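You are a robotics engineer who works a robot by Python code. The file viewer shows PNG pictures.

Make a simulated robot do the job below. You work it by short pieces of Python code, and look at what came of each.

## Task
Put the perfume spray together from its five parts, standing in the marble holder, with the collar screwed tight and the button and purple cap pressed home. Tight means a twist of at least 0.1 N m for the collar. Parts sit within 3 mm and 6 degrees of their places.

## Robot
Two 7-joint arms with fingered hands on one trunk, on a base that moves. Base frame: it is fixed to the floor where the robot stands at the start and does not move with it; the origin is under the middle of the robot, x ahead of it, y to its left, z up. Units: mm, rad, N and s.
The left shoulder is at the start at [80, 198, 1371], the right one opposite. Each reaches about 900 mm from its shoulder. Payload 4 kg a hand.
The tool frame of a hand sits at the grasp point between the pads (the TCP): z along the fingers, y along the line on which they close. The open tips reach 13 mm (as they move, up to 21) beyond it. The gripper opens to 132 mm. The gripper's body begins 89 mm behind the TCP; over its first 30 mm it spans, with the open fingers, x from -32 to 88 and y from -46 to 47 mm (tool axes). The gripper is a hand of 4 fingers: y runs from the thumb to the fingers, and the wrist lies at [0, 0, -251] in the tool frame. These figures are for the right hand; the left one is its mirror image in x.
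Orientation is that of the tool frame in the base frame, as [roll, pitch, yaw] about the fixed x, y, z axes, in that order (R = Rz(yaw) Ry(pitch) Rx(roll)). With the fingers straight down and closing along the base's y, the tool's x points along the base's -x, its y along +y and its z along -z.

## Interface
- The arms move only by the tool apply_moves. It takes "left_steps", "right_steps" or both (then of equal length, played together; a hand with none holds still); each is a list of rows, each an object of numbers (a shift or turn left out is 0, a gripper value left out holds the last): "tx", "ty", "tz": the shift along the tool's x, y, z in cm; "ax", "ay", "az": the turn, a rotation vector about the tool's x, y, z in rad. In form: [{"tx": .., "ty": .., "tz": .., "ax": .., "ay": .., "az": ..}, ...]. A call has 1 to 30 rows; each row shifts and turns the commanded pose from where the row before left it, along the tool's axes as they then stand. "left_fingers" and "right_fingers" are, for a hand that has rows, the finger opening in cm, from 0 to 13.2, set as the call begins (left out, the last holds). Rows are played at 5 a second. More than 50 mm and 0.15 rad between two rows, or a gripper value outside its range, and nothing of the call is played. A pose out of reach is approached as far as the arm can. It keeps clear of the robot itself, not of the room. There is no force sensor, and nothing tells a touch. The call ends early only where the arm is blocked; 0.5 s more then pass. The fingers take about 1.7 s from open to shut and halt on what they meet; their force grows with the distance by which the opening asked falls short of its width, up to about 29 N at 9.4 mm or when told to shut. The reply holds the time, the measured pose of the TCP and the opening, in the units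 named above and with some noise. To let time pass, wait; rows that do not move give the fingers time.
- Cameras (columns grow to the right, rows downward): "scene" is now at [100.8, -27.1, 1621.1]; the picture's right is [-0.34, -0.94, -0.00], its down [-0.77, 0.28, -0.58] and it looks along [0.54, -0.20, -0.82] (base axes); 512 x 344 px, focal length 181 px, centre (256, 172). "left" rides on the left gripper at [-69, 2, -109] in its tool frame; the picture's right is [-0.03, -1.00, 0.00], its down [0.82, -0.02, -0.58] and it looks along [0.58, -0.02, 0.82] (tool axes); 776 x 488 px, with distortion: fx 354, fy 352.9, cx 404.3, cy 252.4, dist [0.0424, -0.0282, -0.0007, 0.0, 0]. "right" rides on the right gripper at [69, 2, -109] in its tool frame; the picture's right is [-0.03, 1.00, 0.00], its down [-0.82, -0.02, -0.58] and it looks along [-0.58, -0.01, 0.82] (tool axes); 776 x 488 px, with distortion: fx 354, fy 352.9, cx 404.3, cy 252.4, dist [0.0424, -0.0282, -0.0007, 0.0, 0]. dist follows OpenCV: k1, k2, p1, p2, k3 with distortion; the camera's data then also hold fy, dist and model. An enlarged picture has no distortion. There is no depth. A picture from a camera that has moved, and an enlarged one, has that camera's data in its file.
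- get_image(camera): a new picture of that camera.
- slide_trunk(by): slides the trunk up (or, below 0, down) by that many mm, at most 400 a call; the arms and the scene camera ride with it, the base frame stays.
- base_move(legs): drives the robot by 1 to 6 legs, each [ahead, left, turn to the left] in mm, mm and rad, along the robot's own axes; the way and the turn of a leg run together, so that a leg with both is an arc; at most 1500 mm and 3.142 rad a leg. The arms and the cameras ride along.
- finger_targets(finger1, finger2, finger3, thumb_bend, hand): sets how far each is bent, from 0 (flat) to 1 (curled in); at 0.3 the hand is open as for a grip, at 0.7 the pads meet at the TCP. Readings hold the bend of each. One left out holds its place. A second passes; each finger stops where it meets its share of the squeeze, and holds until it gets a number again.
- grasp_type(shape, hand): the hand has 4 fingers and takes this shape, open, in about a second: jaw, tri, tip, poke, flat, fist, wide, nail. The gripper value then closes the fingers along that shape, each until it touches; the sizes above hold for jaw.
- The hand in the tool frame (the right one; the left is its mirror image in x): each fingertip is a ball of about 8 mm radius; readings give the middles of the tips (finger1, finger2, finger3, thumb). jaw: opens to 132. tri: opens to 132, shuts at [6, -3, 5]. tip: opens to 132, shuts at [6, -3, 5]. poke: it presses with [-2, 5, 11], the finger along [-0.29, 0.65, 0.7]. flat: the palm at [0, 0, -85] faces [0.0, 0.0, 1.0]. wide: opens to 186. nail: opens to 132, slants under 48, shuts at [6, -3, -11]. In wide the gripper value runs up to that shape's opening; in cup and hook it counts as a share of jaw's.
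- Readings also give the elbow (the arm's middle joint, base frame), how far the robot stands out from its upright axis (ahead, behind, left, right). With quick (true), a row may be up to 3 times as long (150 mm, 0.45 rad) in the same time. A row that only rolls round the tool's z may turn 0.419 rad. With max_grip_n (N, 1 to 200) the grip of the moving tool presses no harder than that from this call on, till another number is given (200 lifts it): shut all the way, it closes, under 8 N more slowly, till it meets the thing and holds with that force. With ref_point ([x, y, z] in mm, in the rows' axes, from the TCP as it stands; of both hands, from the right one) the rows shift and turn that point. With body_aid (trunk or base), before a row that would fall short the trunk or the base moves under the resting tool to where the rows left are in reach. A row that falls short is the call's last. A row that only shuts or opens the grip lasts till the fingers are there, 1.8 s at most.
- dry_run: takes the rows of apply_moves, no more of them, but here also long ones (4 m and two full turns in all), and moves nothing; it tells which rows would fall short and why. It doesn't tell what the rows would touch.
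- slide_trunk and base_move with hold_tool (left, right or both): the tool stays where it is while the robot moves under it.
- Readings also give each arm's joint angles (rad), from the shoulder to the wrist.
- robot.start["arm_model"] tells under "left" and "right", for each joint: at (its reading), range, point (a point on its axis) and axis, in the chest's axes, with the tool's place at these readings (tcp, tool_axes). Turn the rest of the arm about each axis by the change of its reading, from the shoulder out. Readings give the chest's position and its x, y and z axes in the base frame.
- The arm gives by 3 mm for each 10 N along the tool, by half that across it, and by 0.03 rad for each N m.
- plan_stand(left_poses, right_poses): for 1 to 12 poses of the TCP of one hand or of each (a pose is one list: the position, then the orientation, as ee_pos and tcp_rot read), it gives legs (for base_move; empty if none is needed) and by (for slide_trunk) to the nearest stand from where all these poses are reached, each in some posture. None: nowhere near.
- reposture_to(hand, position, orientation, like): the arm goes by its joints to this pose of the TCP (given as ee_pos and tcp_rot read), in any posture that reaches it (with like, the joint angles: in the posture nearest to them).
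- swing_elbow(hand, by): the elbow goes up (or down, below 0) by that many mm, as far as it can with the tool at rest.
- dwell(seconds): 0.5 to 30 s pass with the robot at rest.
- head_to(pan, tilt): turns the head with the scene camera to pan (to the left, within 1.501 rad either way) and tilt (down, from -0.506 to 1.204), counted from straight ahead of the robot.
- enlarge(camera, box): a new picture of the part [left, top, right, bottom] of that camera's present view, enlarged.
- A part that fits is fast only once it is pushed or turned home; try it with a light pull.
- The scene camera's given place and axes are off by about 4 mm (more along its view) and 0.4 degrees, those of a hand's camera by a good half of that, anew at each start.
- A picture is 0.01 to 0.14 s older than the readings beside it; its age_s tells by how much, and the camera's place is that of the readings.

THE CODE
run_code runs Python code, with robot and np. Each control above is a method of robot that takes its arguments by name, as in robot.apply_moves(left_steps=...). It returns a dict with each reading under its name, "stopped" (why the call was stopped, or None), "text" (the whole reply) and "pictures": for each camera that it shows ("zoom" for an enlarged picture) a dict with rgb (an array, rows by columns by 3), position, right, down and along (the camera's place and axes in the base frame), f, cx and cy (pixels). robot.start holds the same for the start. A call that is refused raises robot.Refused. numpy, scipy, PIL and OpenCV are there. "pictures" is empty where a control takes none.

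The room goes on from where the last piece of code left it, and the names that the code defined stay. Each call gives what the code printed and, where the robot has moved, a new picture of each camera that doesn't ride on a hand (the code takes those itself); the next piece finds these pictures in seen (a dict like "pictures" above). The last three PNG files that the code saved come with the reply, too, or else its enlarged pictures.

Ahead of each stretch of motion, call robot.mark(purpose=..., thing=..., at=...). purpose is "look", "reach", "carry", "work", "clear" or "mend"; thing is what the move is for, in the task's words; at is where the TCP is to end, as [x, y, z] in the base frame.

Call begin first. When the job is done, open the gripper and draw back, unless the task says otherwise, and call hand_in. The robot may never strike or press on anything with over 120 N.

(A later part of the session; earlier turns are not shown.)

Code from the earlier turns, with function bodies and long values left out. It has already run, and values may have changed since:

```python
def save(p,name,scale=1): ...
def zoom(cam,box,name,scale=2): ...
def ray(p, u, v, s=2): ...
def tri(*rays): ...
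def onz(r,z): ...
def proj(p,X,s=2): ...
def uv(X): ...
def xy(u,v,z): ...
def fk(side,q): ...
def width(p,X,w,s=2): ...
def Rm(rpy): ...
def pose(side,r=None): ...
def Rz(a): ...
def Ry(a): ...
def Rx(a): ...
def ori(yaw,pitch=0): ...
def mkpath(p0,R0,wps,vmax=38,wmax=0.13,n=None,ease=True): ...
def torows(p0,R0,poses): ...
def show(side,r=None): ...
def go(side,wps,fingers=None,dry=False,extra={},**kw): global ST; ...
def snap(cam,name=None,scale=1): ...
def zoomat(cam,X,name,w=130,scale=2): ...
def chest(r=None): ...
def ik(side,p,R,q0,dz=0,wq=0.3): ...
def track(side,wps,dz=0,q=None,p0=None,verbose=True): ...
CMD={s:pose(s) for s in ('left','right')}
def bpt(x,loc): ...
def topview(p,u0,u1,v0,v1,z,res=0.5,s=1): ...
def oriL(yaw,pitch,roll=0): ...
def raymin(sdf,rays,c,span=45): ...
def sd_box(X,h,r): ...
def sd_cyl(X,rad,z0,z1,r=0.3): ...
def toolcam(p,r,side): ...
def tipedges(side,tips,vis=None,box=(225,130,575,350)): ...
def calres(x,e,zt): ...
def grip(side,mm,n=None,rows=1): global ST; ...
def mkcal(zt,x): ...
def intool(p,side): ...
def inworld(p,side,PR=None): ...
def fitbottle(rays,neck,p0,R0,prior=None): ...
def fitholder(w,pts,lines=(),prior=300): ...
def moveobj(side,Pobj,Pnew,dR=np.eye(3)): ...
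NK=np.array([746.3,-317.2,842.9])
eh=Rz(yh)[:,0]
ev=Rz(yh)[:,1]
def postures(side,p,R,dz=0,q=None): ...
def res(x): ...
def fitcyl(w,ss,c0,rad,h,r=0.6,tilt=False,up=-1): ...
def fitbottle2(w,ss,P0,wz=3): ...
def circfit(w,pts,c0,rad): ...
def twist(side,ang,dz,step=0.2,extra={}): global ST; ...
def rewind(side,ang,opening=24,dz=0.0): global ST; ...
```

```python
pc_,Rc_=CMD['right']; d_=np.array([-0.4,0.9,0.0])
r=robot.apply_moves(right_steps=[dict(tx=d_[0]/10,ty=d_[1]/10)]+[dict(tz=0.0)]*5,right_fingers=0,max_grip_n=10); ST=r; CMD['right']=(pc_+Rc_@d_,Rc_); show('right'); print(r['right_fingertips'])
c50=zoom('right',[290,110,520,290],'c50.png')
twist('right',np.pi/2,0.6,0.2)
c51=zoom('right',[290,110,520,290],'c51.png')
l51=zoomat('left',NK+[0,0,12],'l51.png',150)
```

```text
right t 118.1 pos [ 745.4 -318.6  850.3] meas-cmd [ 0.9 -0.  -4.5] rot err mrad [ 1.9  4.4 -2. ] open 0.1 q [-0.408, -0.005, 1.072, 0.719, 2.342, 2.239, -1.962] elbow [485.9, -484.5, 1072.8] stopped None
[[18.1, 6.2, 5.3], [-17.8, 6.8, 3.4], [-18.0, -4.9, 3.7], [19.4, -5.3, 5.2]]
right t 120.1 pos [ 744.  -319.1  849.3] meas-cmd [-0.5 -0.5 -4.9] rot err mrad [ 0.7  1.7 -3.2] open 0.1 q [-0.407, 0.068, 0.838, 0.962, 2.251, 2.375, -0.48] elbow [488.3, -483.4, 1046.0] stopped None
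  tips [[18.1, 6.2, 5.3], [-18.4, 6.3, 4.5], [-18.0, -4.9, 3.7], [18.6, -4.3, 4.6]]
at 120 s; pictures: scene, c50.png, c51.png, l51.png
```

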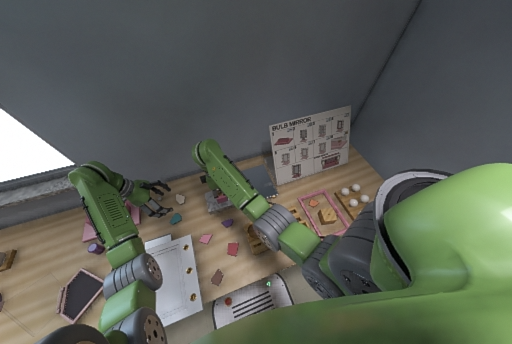

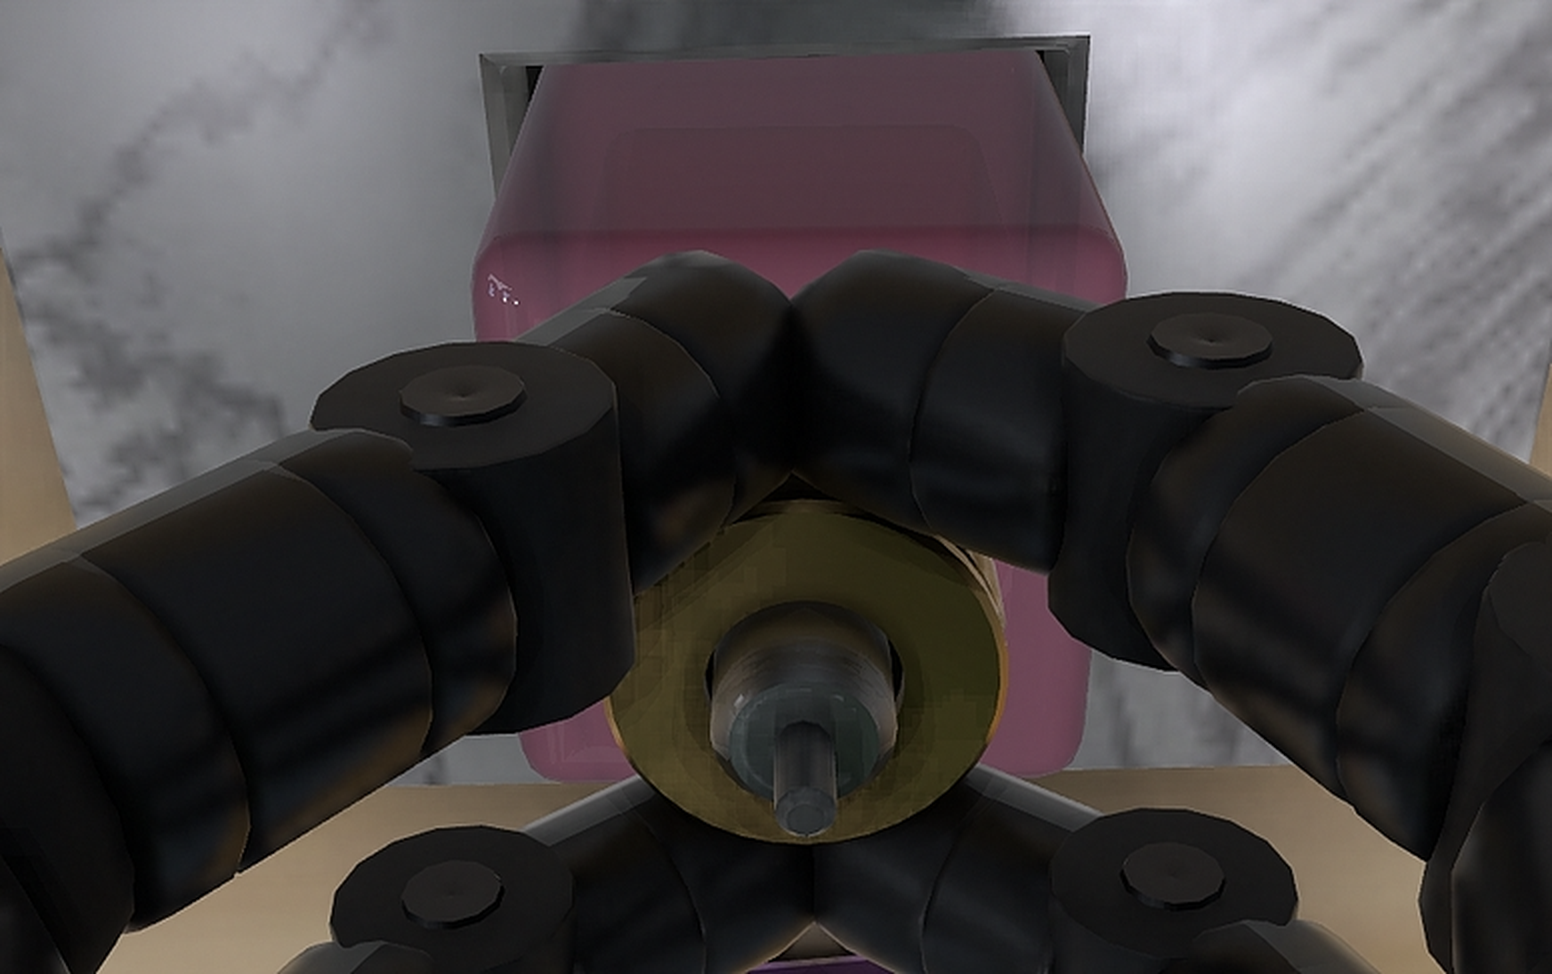

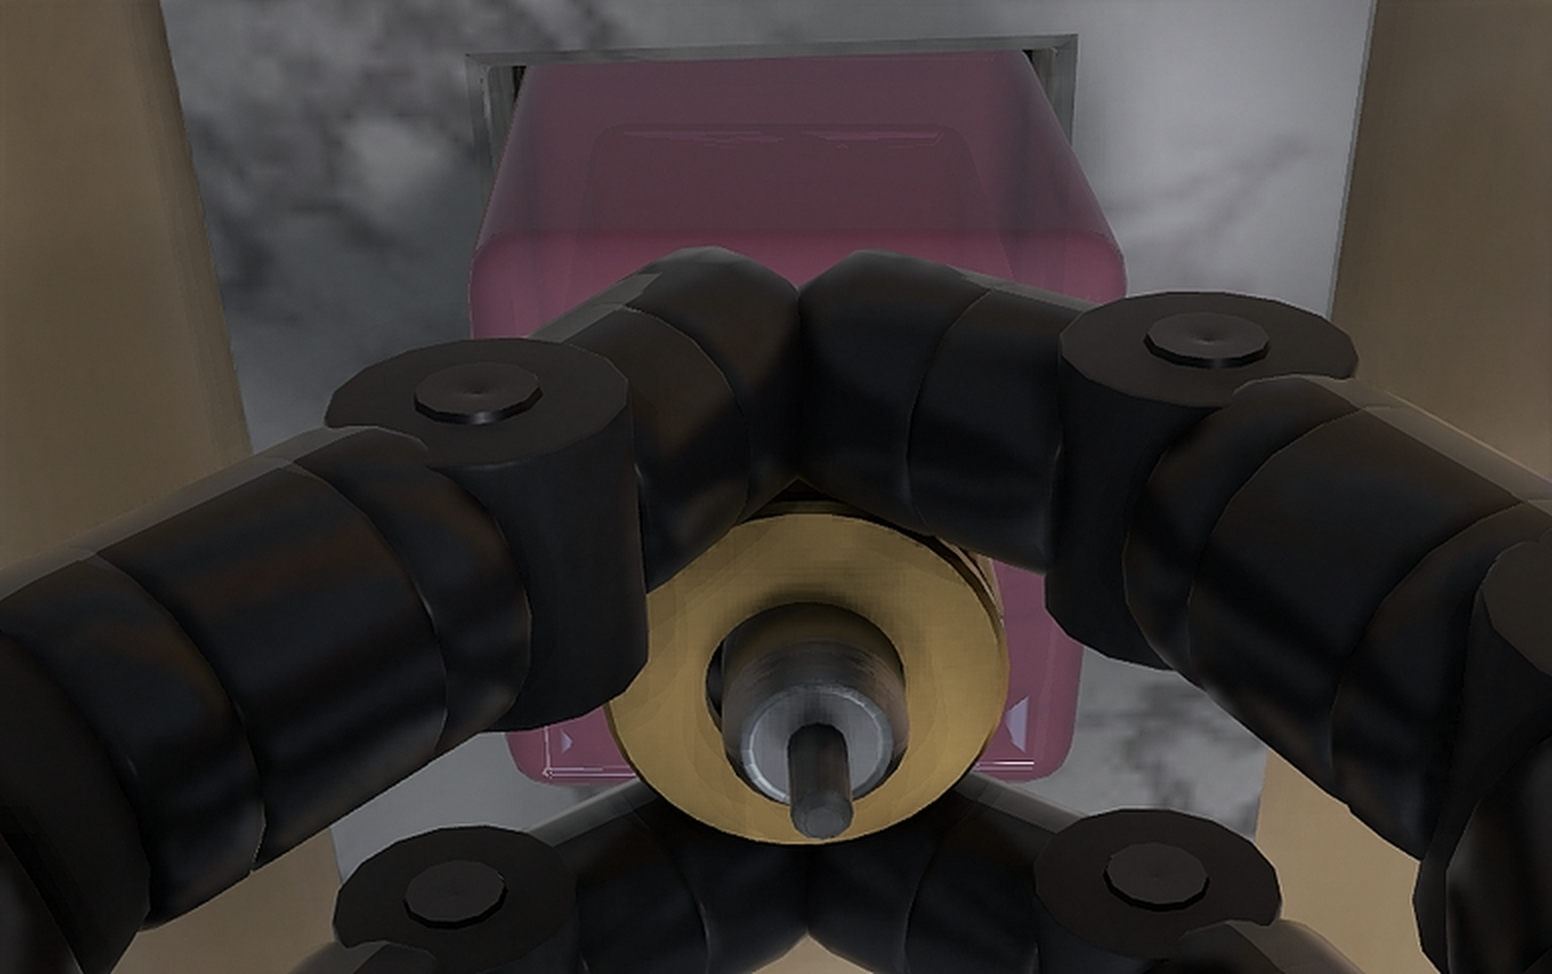

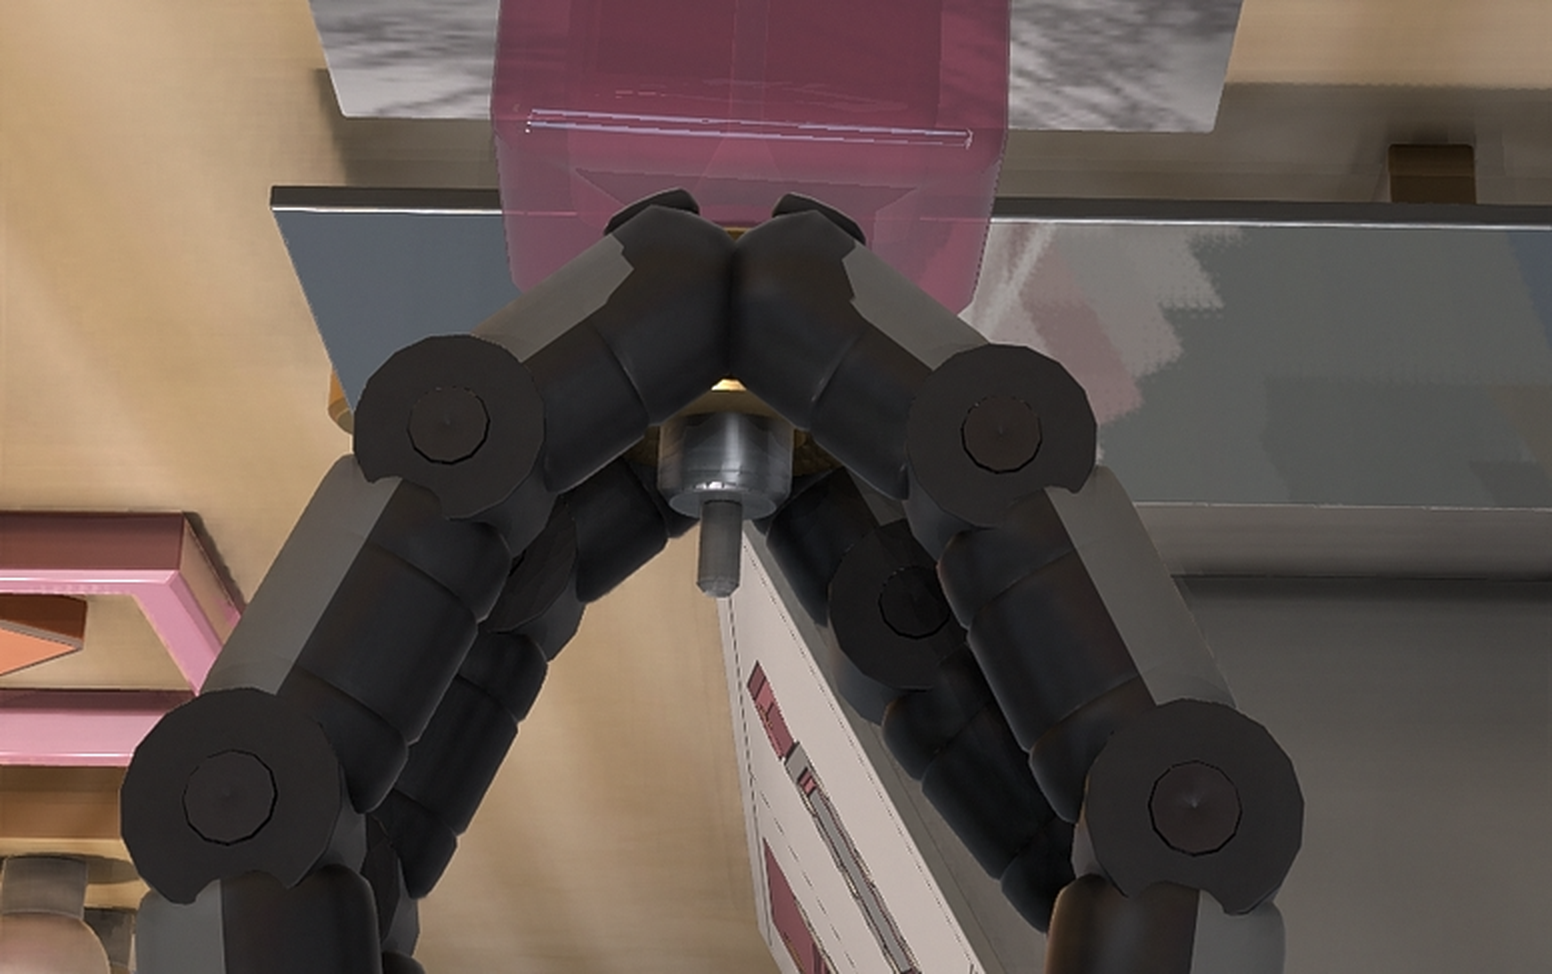

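```python
def twist2(side,ang,shift,step=0.14,extra={}):
    global ST
    n=int(np.ceil(abs(ang)/step)); p0,R0=CMD[side]
    poses=[(p0+np.array(shift)*(i+1)/n,R0@Rz(ang*(i+1)/n)) for i in range(n)]
    r=robot.apply_moves(**{side+'_steps':torows(p0,R0,poses)},**extra); ST=r; CMD[side]=poses[-1]; show(side); print('  tips',r[side+'_fingertips']); return r
twist2('right',np.pi/2,0.5*eh+0.4*ev+[0,0,-0.3])
c52=zoom('right',[290,110,520,290],'c52.png')
l52=zoomat('left',NK+[0,0,12],'l52.png',150)
```

```text
right t 122.8 pos [ 744.1 -319.   848.9] meas-cmd [-0.9 -0.9 -5. ] rot err mrad [ 0.8  5.2 -3.4] open 0.1 q [-0.407, 0.176, 0.579, 1.176, 2.154, 2.51, 0.99] elbow [492.0, -478.8, 1024.7] stopped None
  tips [[18.1, 6.2, 5.3], [-18.4, 6.3, 4.5], [-18.0, -4.9, 3.7], [18.6, -4.3, 4.6]]
at 123 s; pictures: scene, c52.png, l52.png
```

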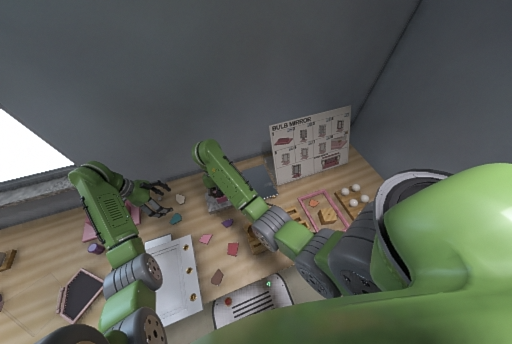

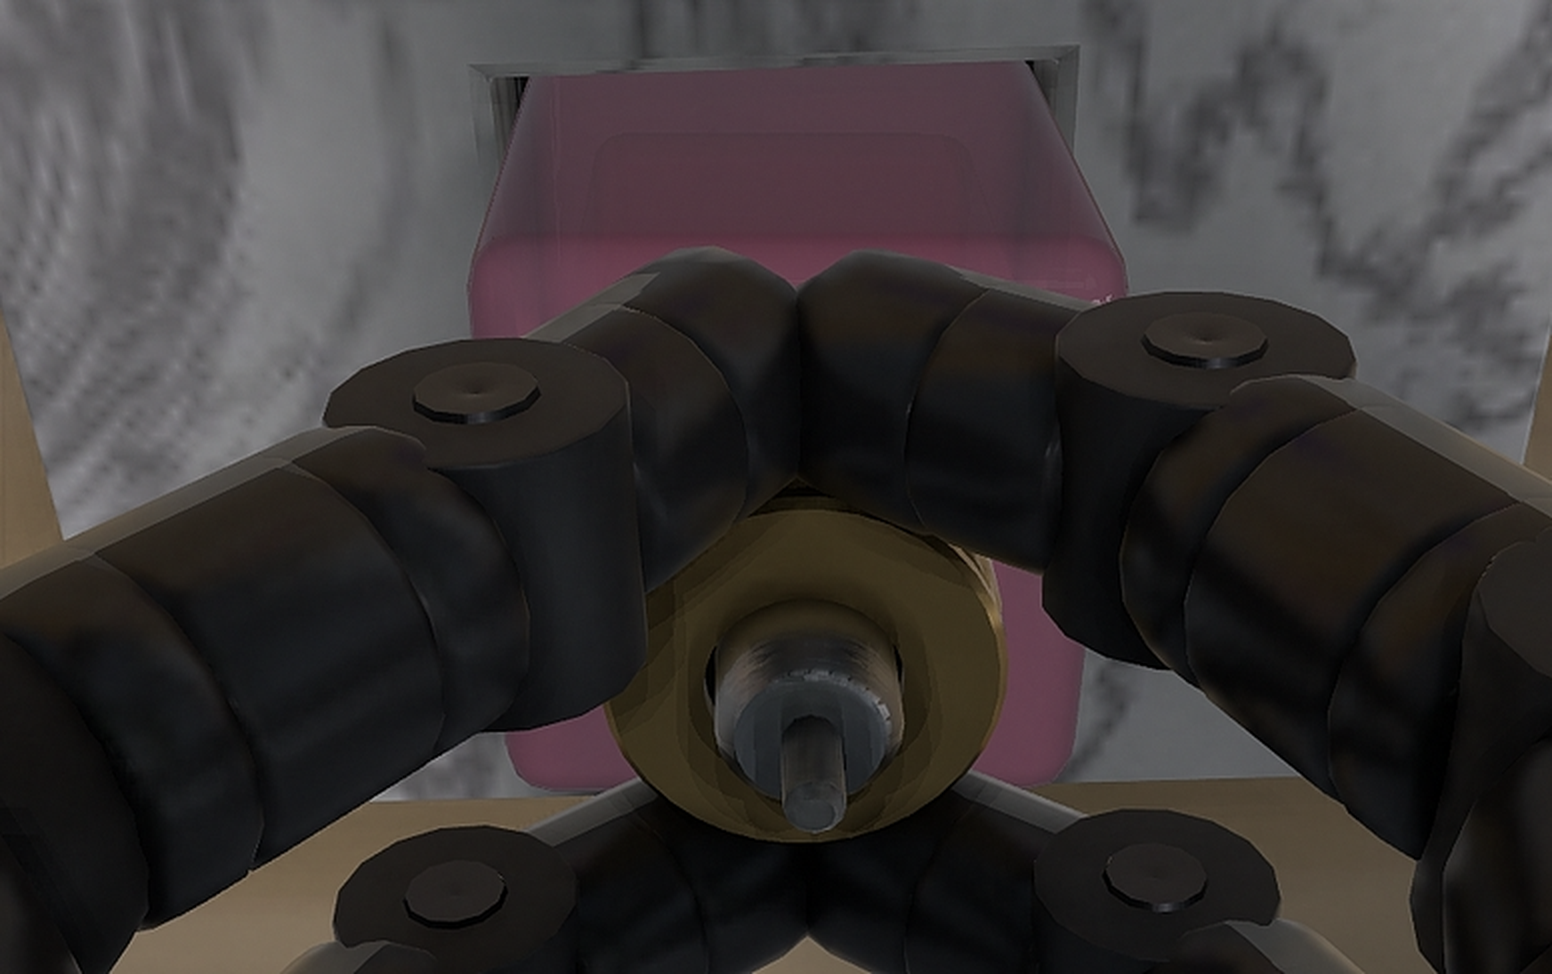

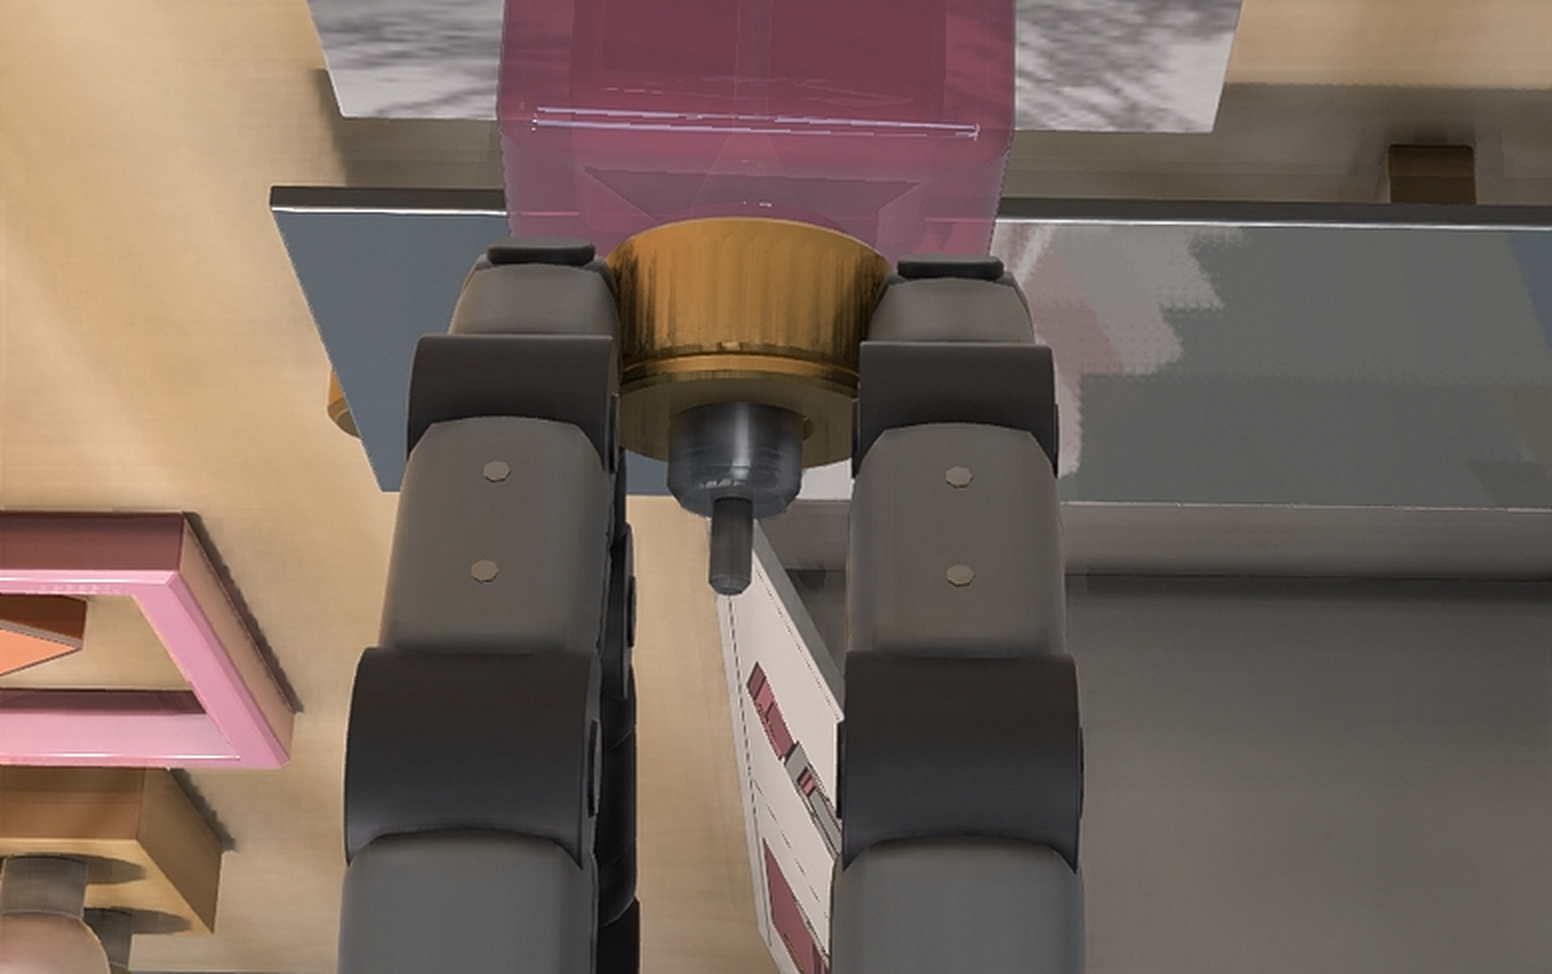

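```python
twist2('right',np.pi/2+0.25,0.9*eh+[0,0,0.0])
c53=zoom('right',[290,110,520,290],'c53.png')
l53=zoomat('left',NK+[0,0,12],'l53.png',150)
```

```text
right t 125.9 pos [ 746.5 -318.4  849.8] meas-cmd [ 0.6 -0.4 -4.1] rot err mrad [-1.3 -3.5 -2.8] open 0.1 q [-0.408, 0.314, 0.278, 1.396, 2.053, 2.628, 2.712] elbow [496.5, -475.5, 1010.6] stopped None
  tips [[18.1, 6.2, 5.3], [-18.4, 6.3, 4.5], [-18.0, -4.9, 3.7], [18.6, -4.3, 4.6]]
at 126 s; pictures: scene, c53.png, l53.png
```

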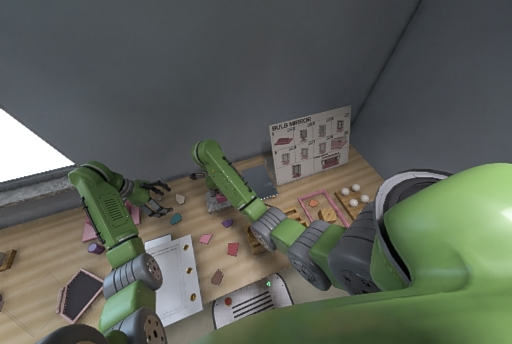

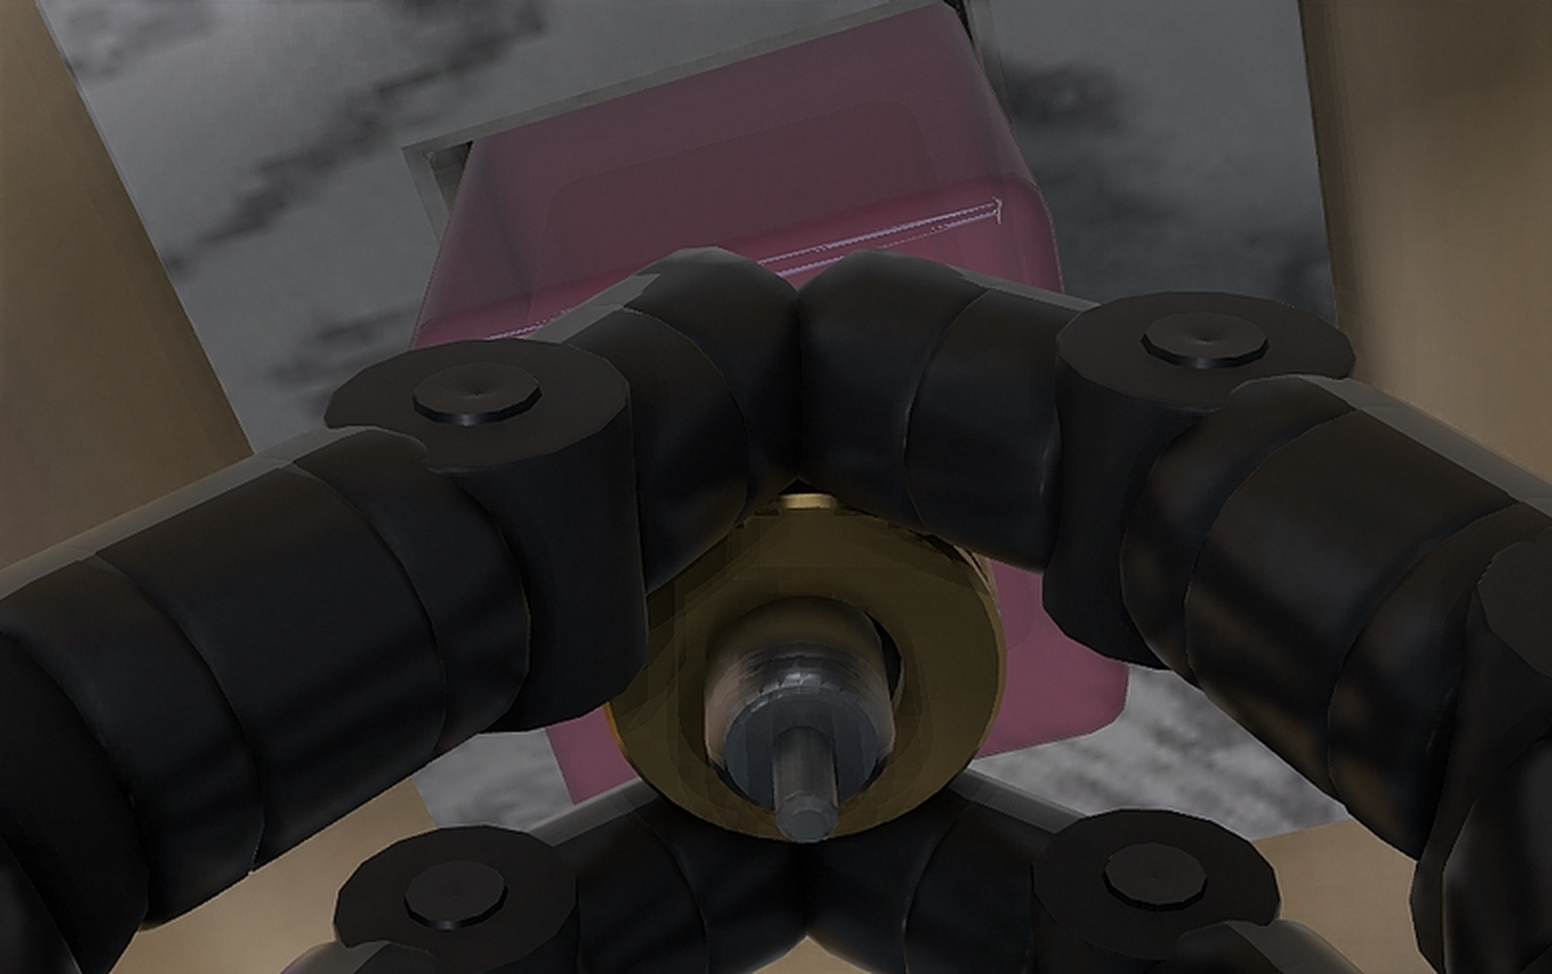

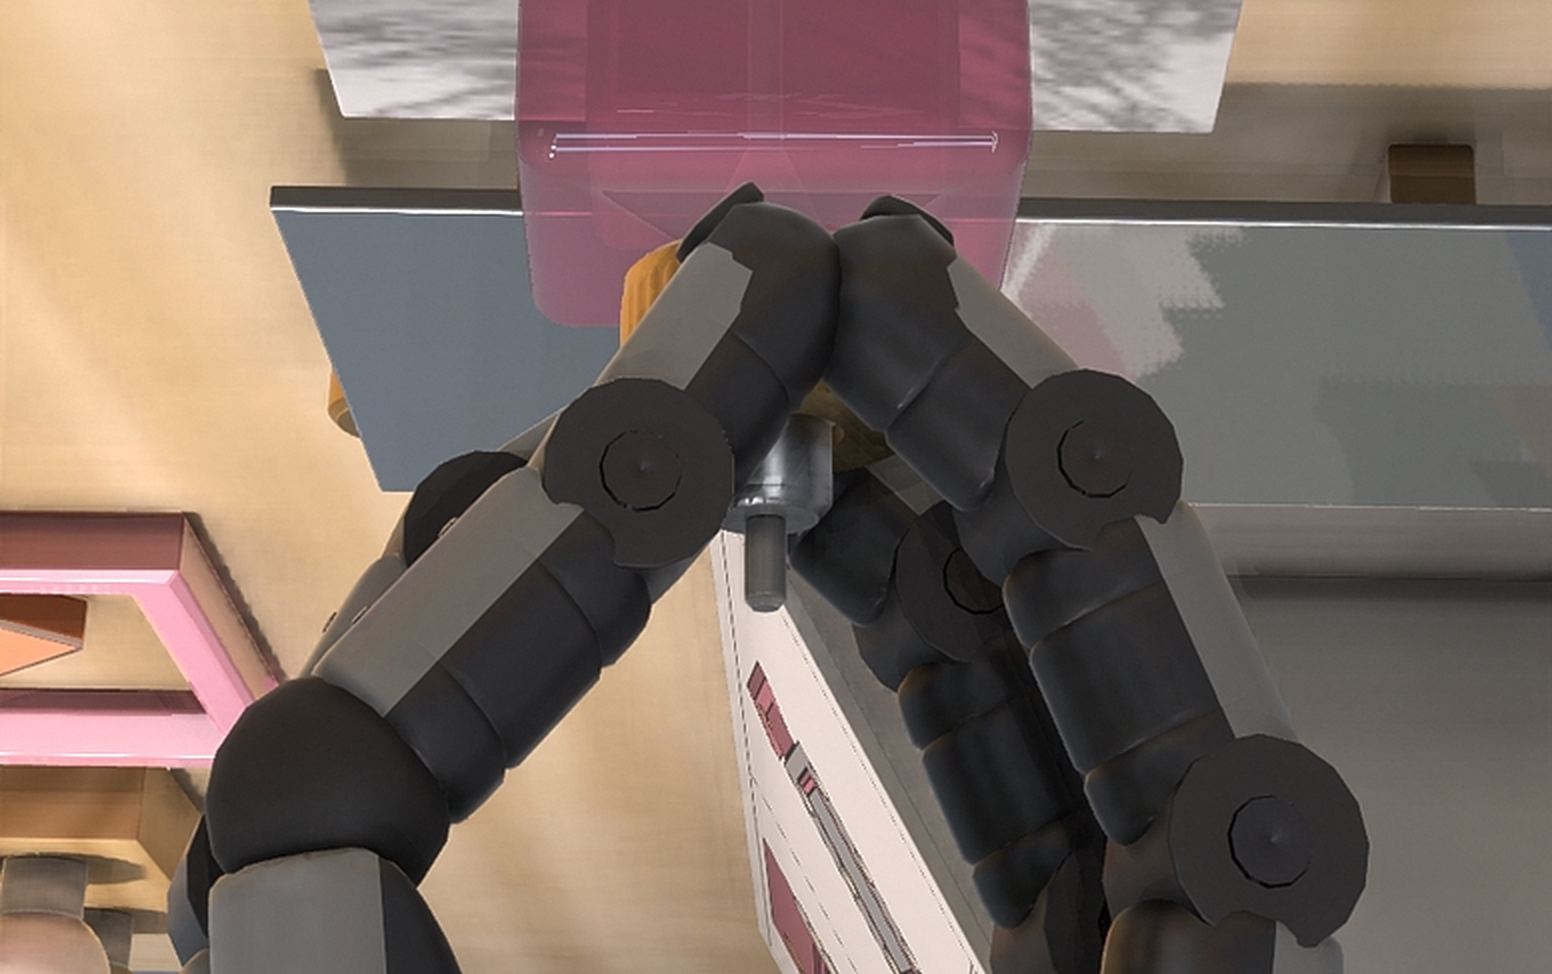

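```python
pc_,Rc_=CMD['right']
go('right',[(pc_-0.8*eh+[0,0,-1.8],Rc_)])
rewind('right',3*np.pi/2+0.25,dz=0.0)
c54=zoom('right',[290,110,520,290],'c54.png')
l54=zoomat('left',NK+[0,0,12],'l54.png',150)
```

```text
right t 126.6 pos [ 745.8 -318.6  848.4] meas-cmd [ 0.7 -0.5 -3.7] rot err mrad [-0.1 -0.6  2.2] open 0.1 q [-0.408, 0.316, 0.272, 1.396, 2.059, 2.62, 2.717] elbow [496.5, -475.5, 1010.6] stopped None
right t 130.9 pos [ 745.4 -317.8  848.5] meas-cmd [ 0.3  0.3 -3.6] rot err mrad [-1.   3.9  5. ] open 26.1 q [-0.408, 0.023, 0.972, 0.805, 2.323, 2.267, -1.984] elbow [486.2, -482.6, 1065.4] stopped None
  tips [[17.6, 20.3, 5.4], [-17.9, 20.5, 5.0], [-17.5, -19.9, 4.4], [19.2, -19.6, 5.0]]
at 131 s; pictures: scene, c54.png, l54.png
```

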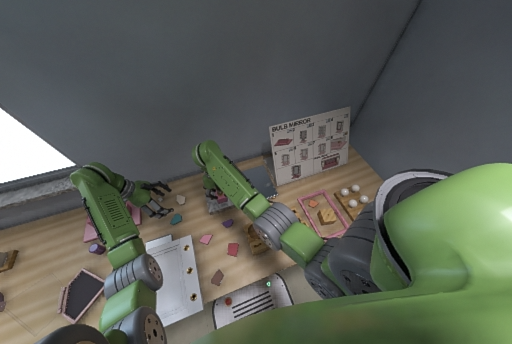

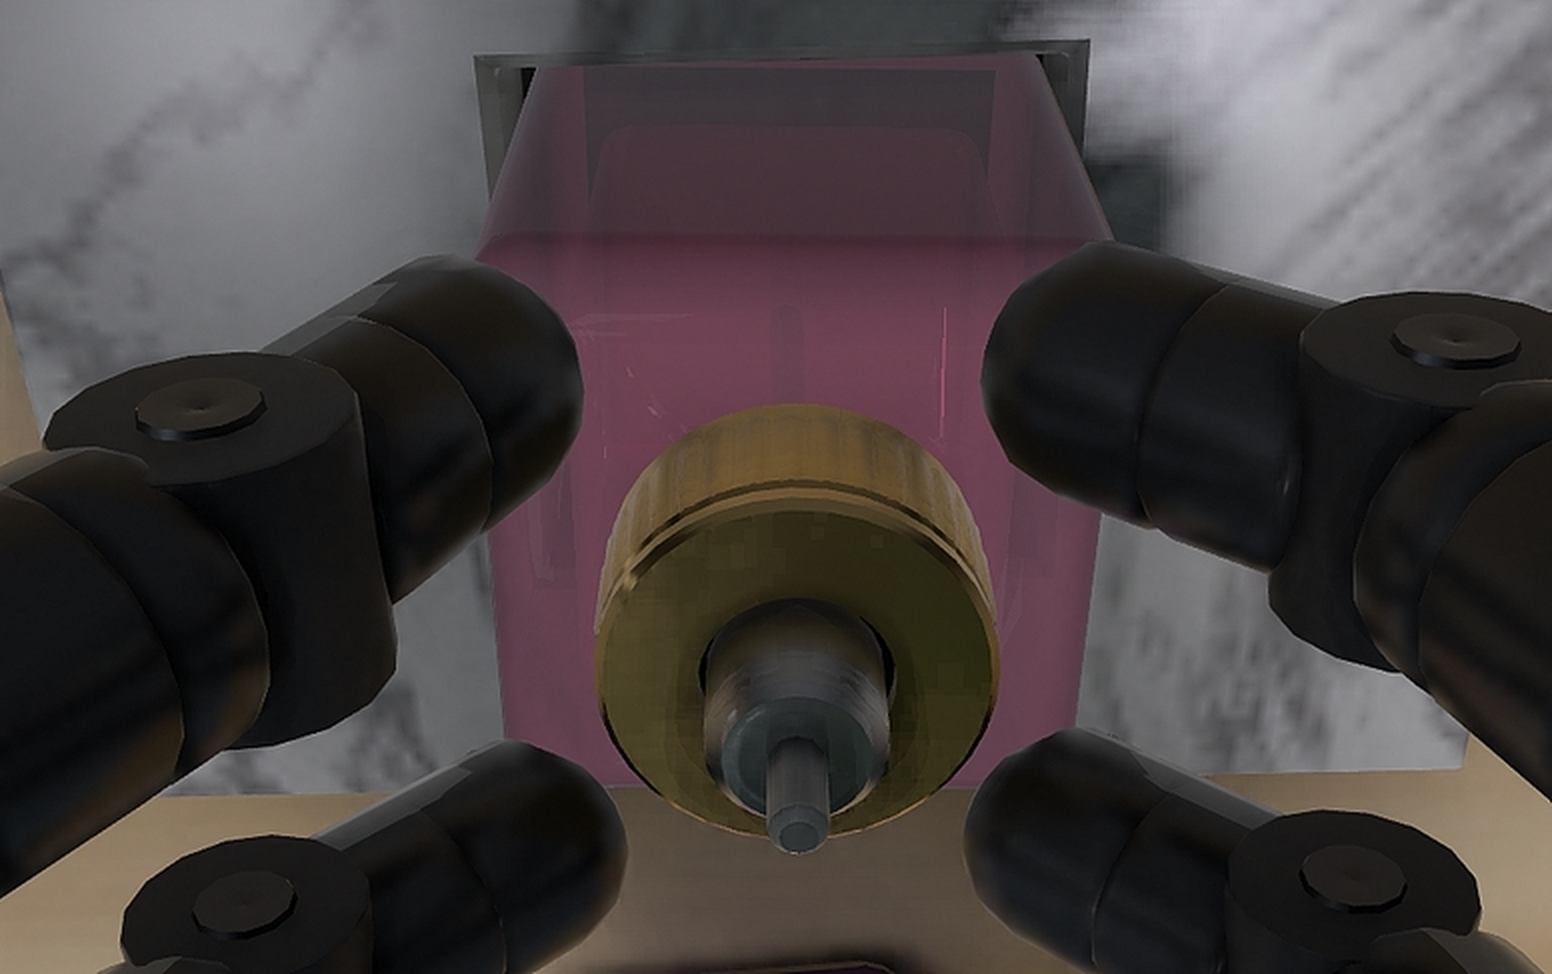

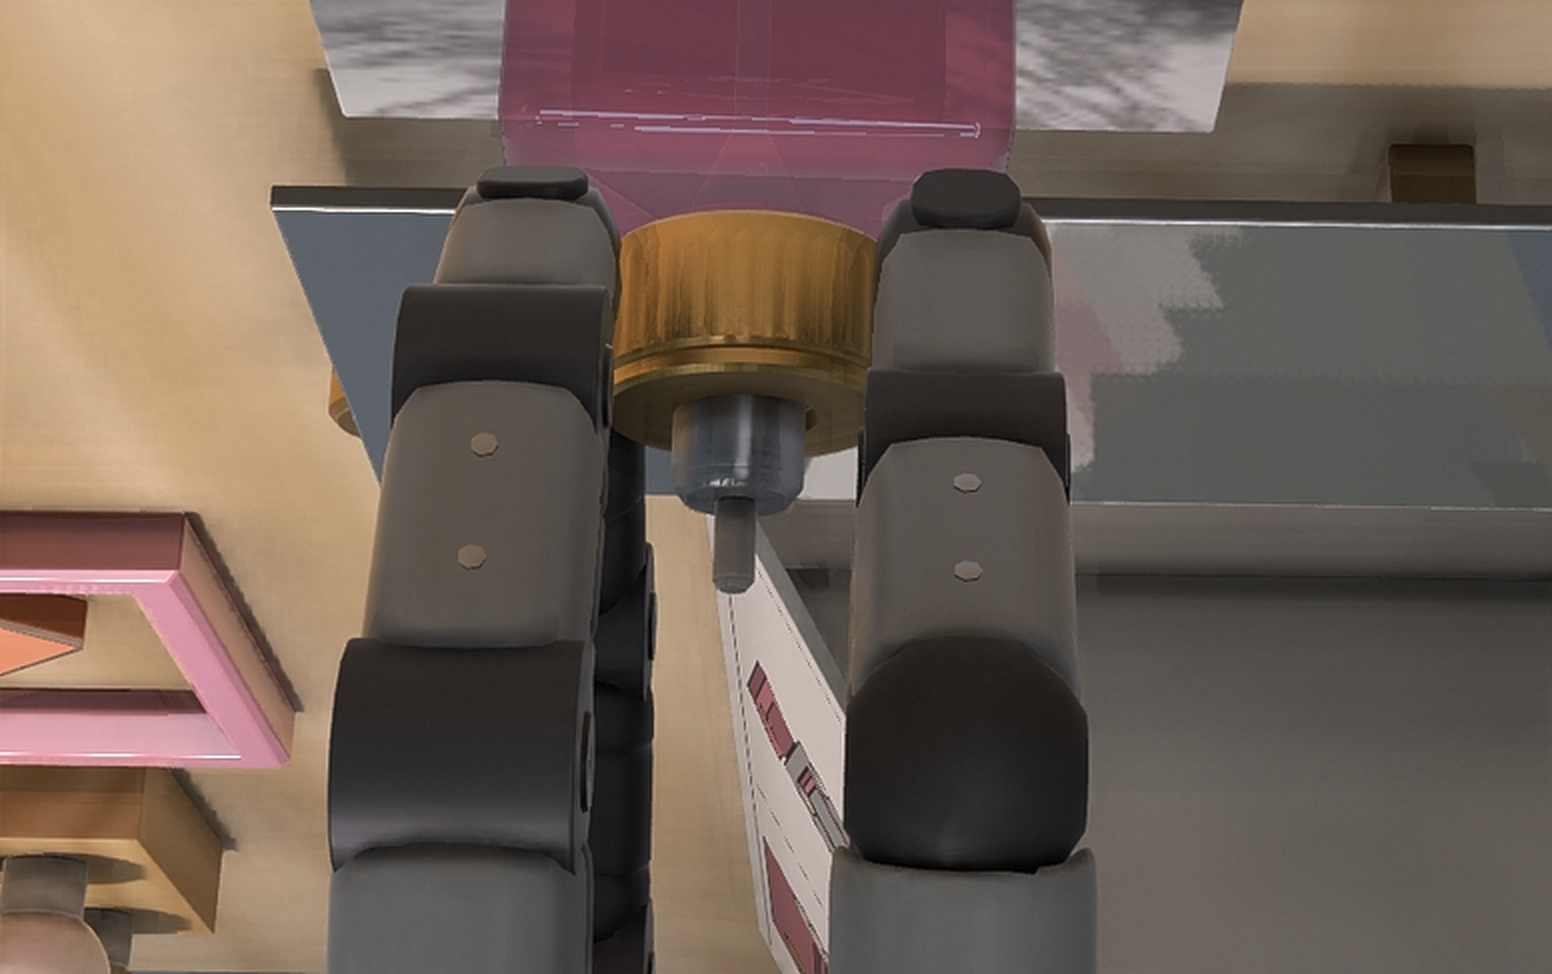

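```python
pc_,Rc_=CMD['right']; d_=np.array([0,0.2,-1.5])
r=robot.apply_moves(right_steps=[dict(tx=d_[0]/10,ty=d_[1]/10,tz=d_[2]/10)]+[dict(tz=0.0)]*5,right_fingers=0,max_grip_n=15); ST=r; CMD['right']=(pc_+Rc_@d_,Rc_); show('right'); print(r['right_fingertips'])
l55=zoomat('left',NK+[0,0,12],'l55.png',150)
twist2('right',np.pi/2,0.3*eh+[0,0,-0.6])
c56=zoom('right',[290,110,520,290],'c56.png')
l56=zoomat('left',NK+[0,0,12],'l56.png',150)
```

```text
right t 133.1 pos [ 746.4 -318.9  849.6] meas-cmd [ 1.3 -0.6 -4. ] rot err mrad [-2.7  6.7  0. ] open 0.3 q [-0.408, 0.021, 0.977, 0.805, 2.318, 2.274, -1.984] elbow [486.2, -482.6, 1065.4] stopped None
[[17.6, 4.6, 4.1], [-18.6, 5.0, 4.4], [-18.6, -6.0, 4.8], [18.8, -4.7, 3.4]]
right t 135.9 pos [ 746.7 -319.1  849.6] meas-cmd [ 1.3 -0.8 -3.4] rot err mrad [ 1.1 -0.4 -3.2] open 0.0 q [-0.408, 0.103, 0.745, 1.033, 2.232, 2.398, -0.499] elbow [488.3, -480.6, 1041.6] stopped None
  tips [[18.4, -0.5, 2.2], [-18.3, 7.5, 5.2], [-17.8, -0.1, 2.5], [18.4, -6.9, 4.6]]
at 136 s; pictures: scene, l55.png, c56.png, l56.png
```

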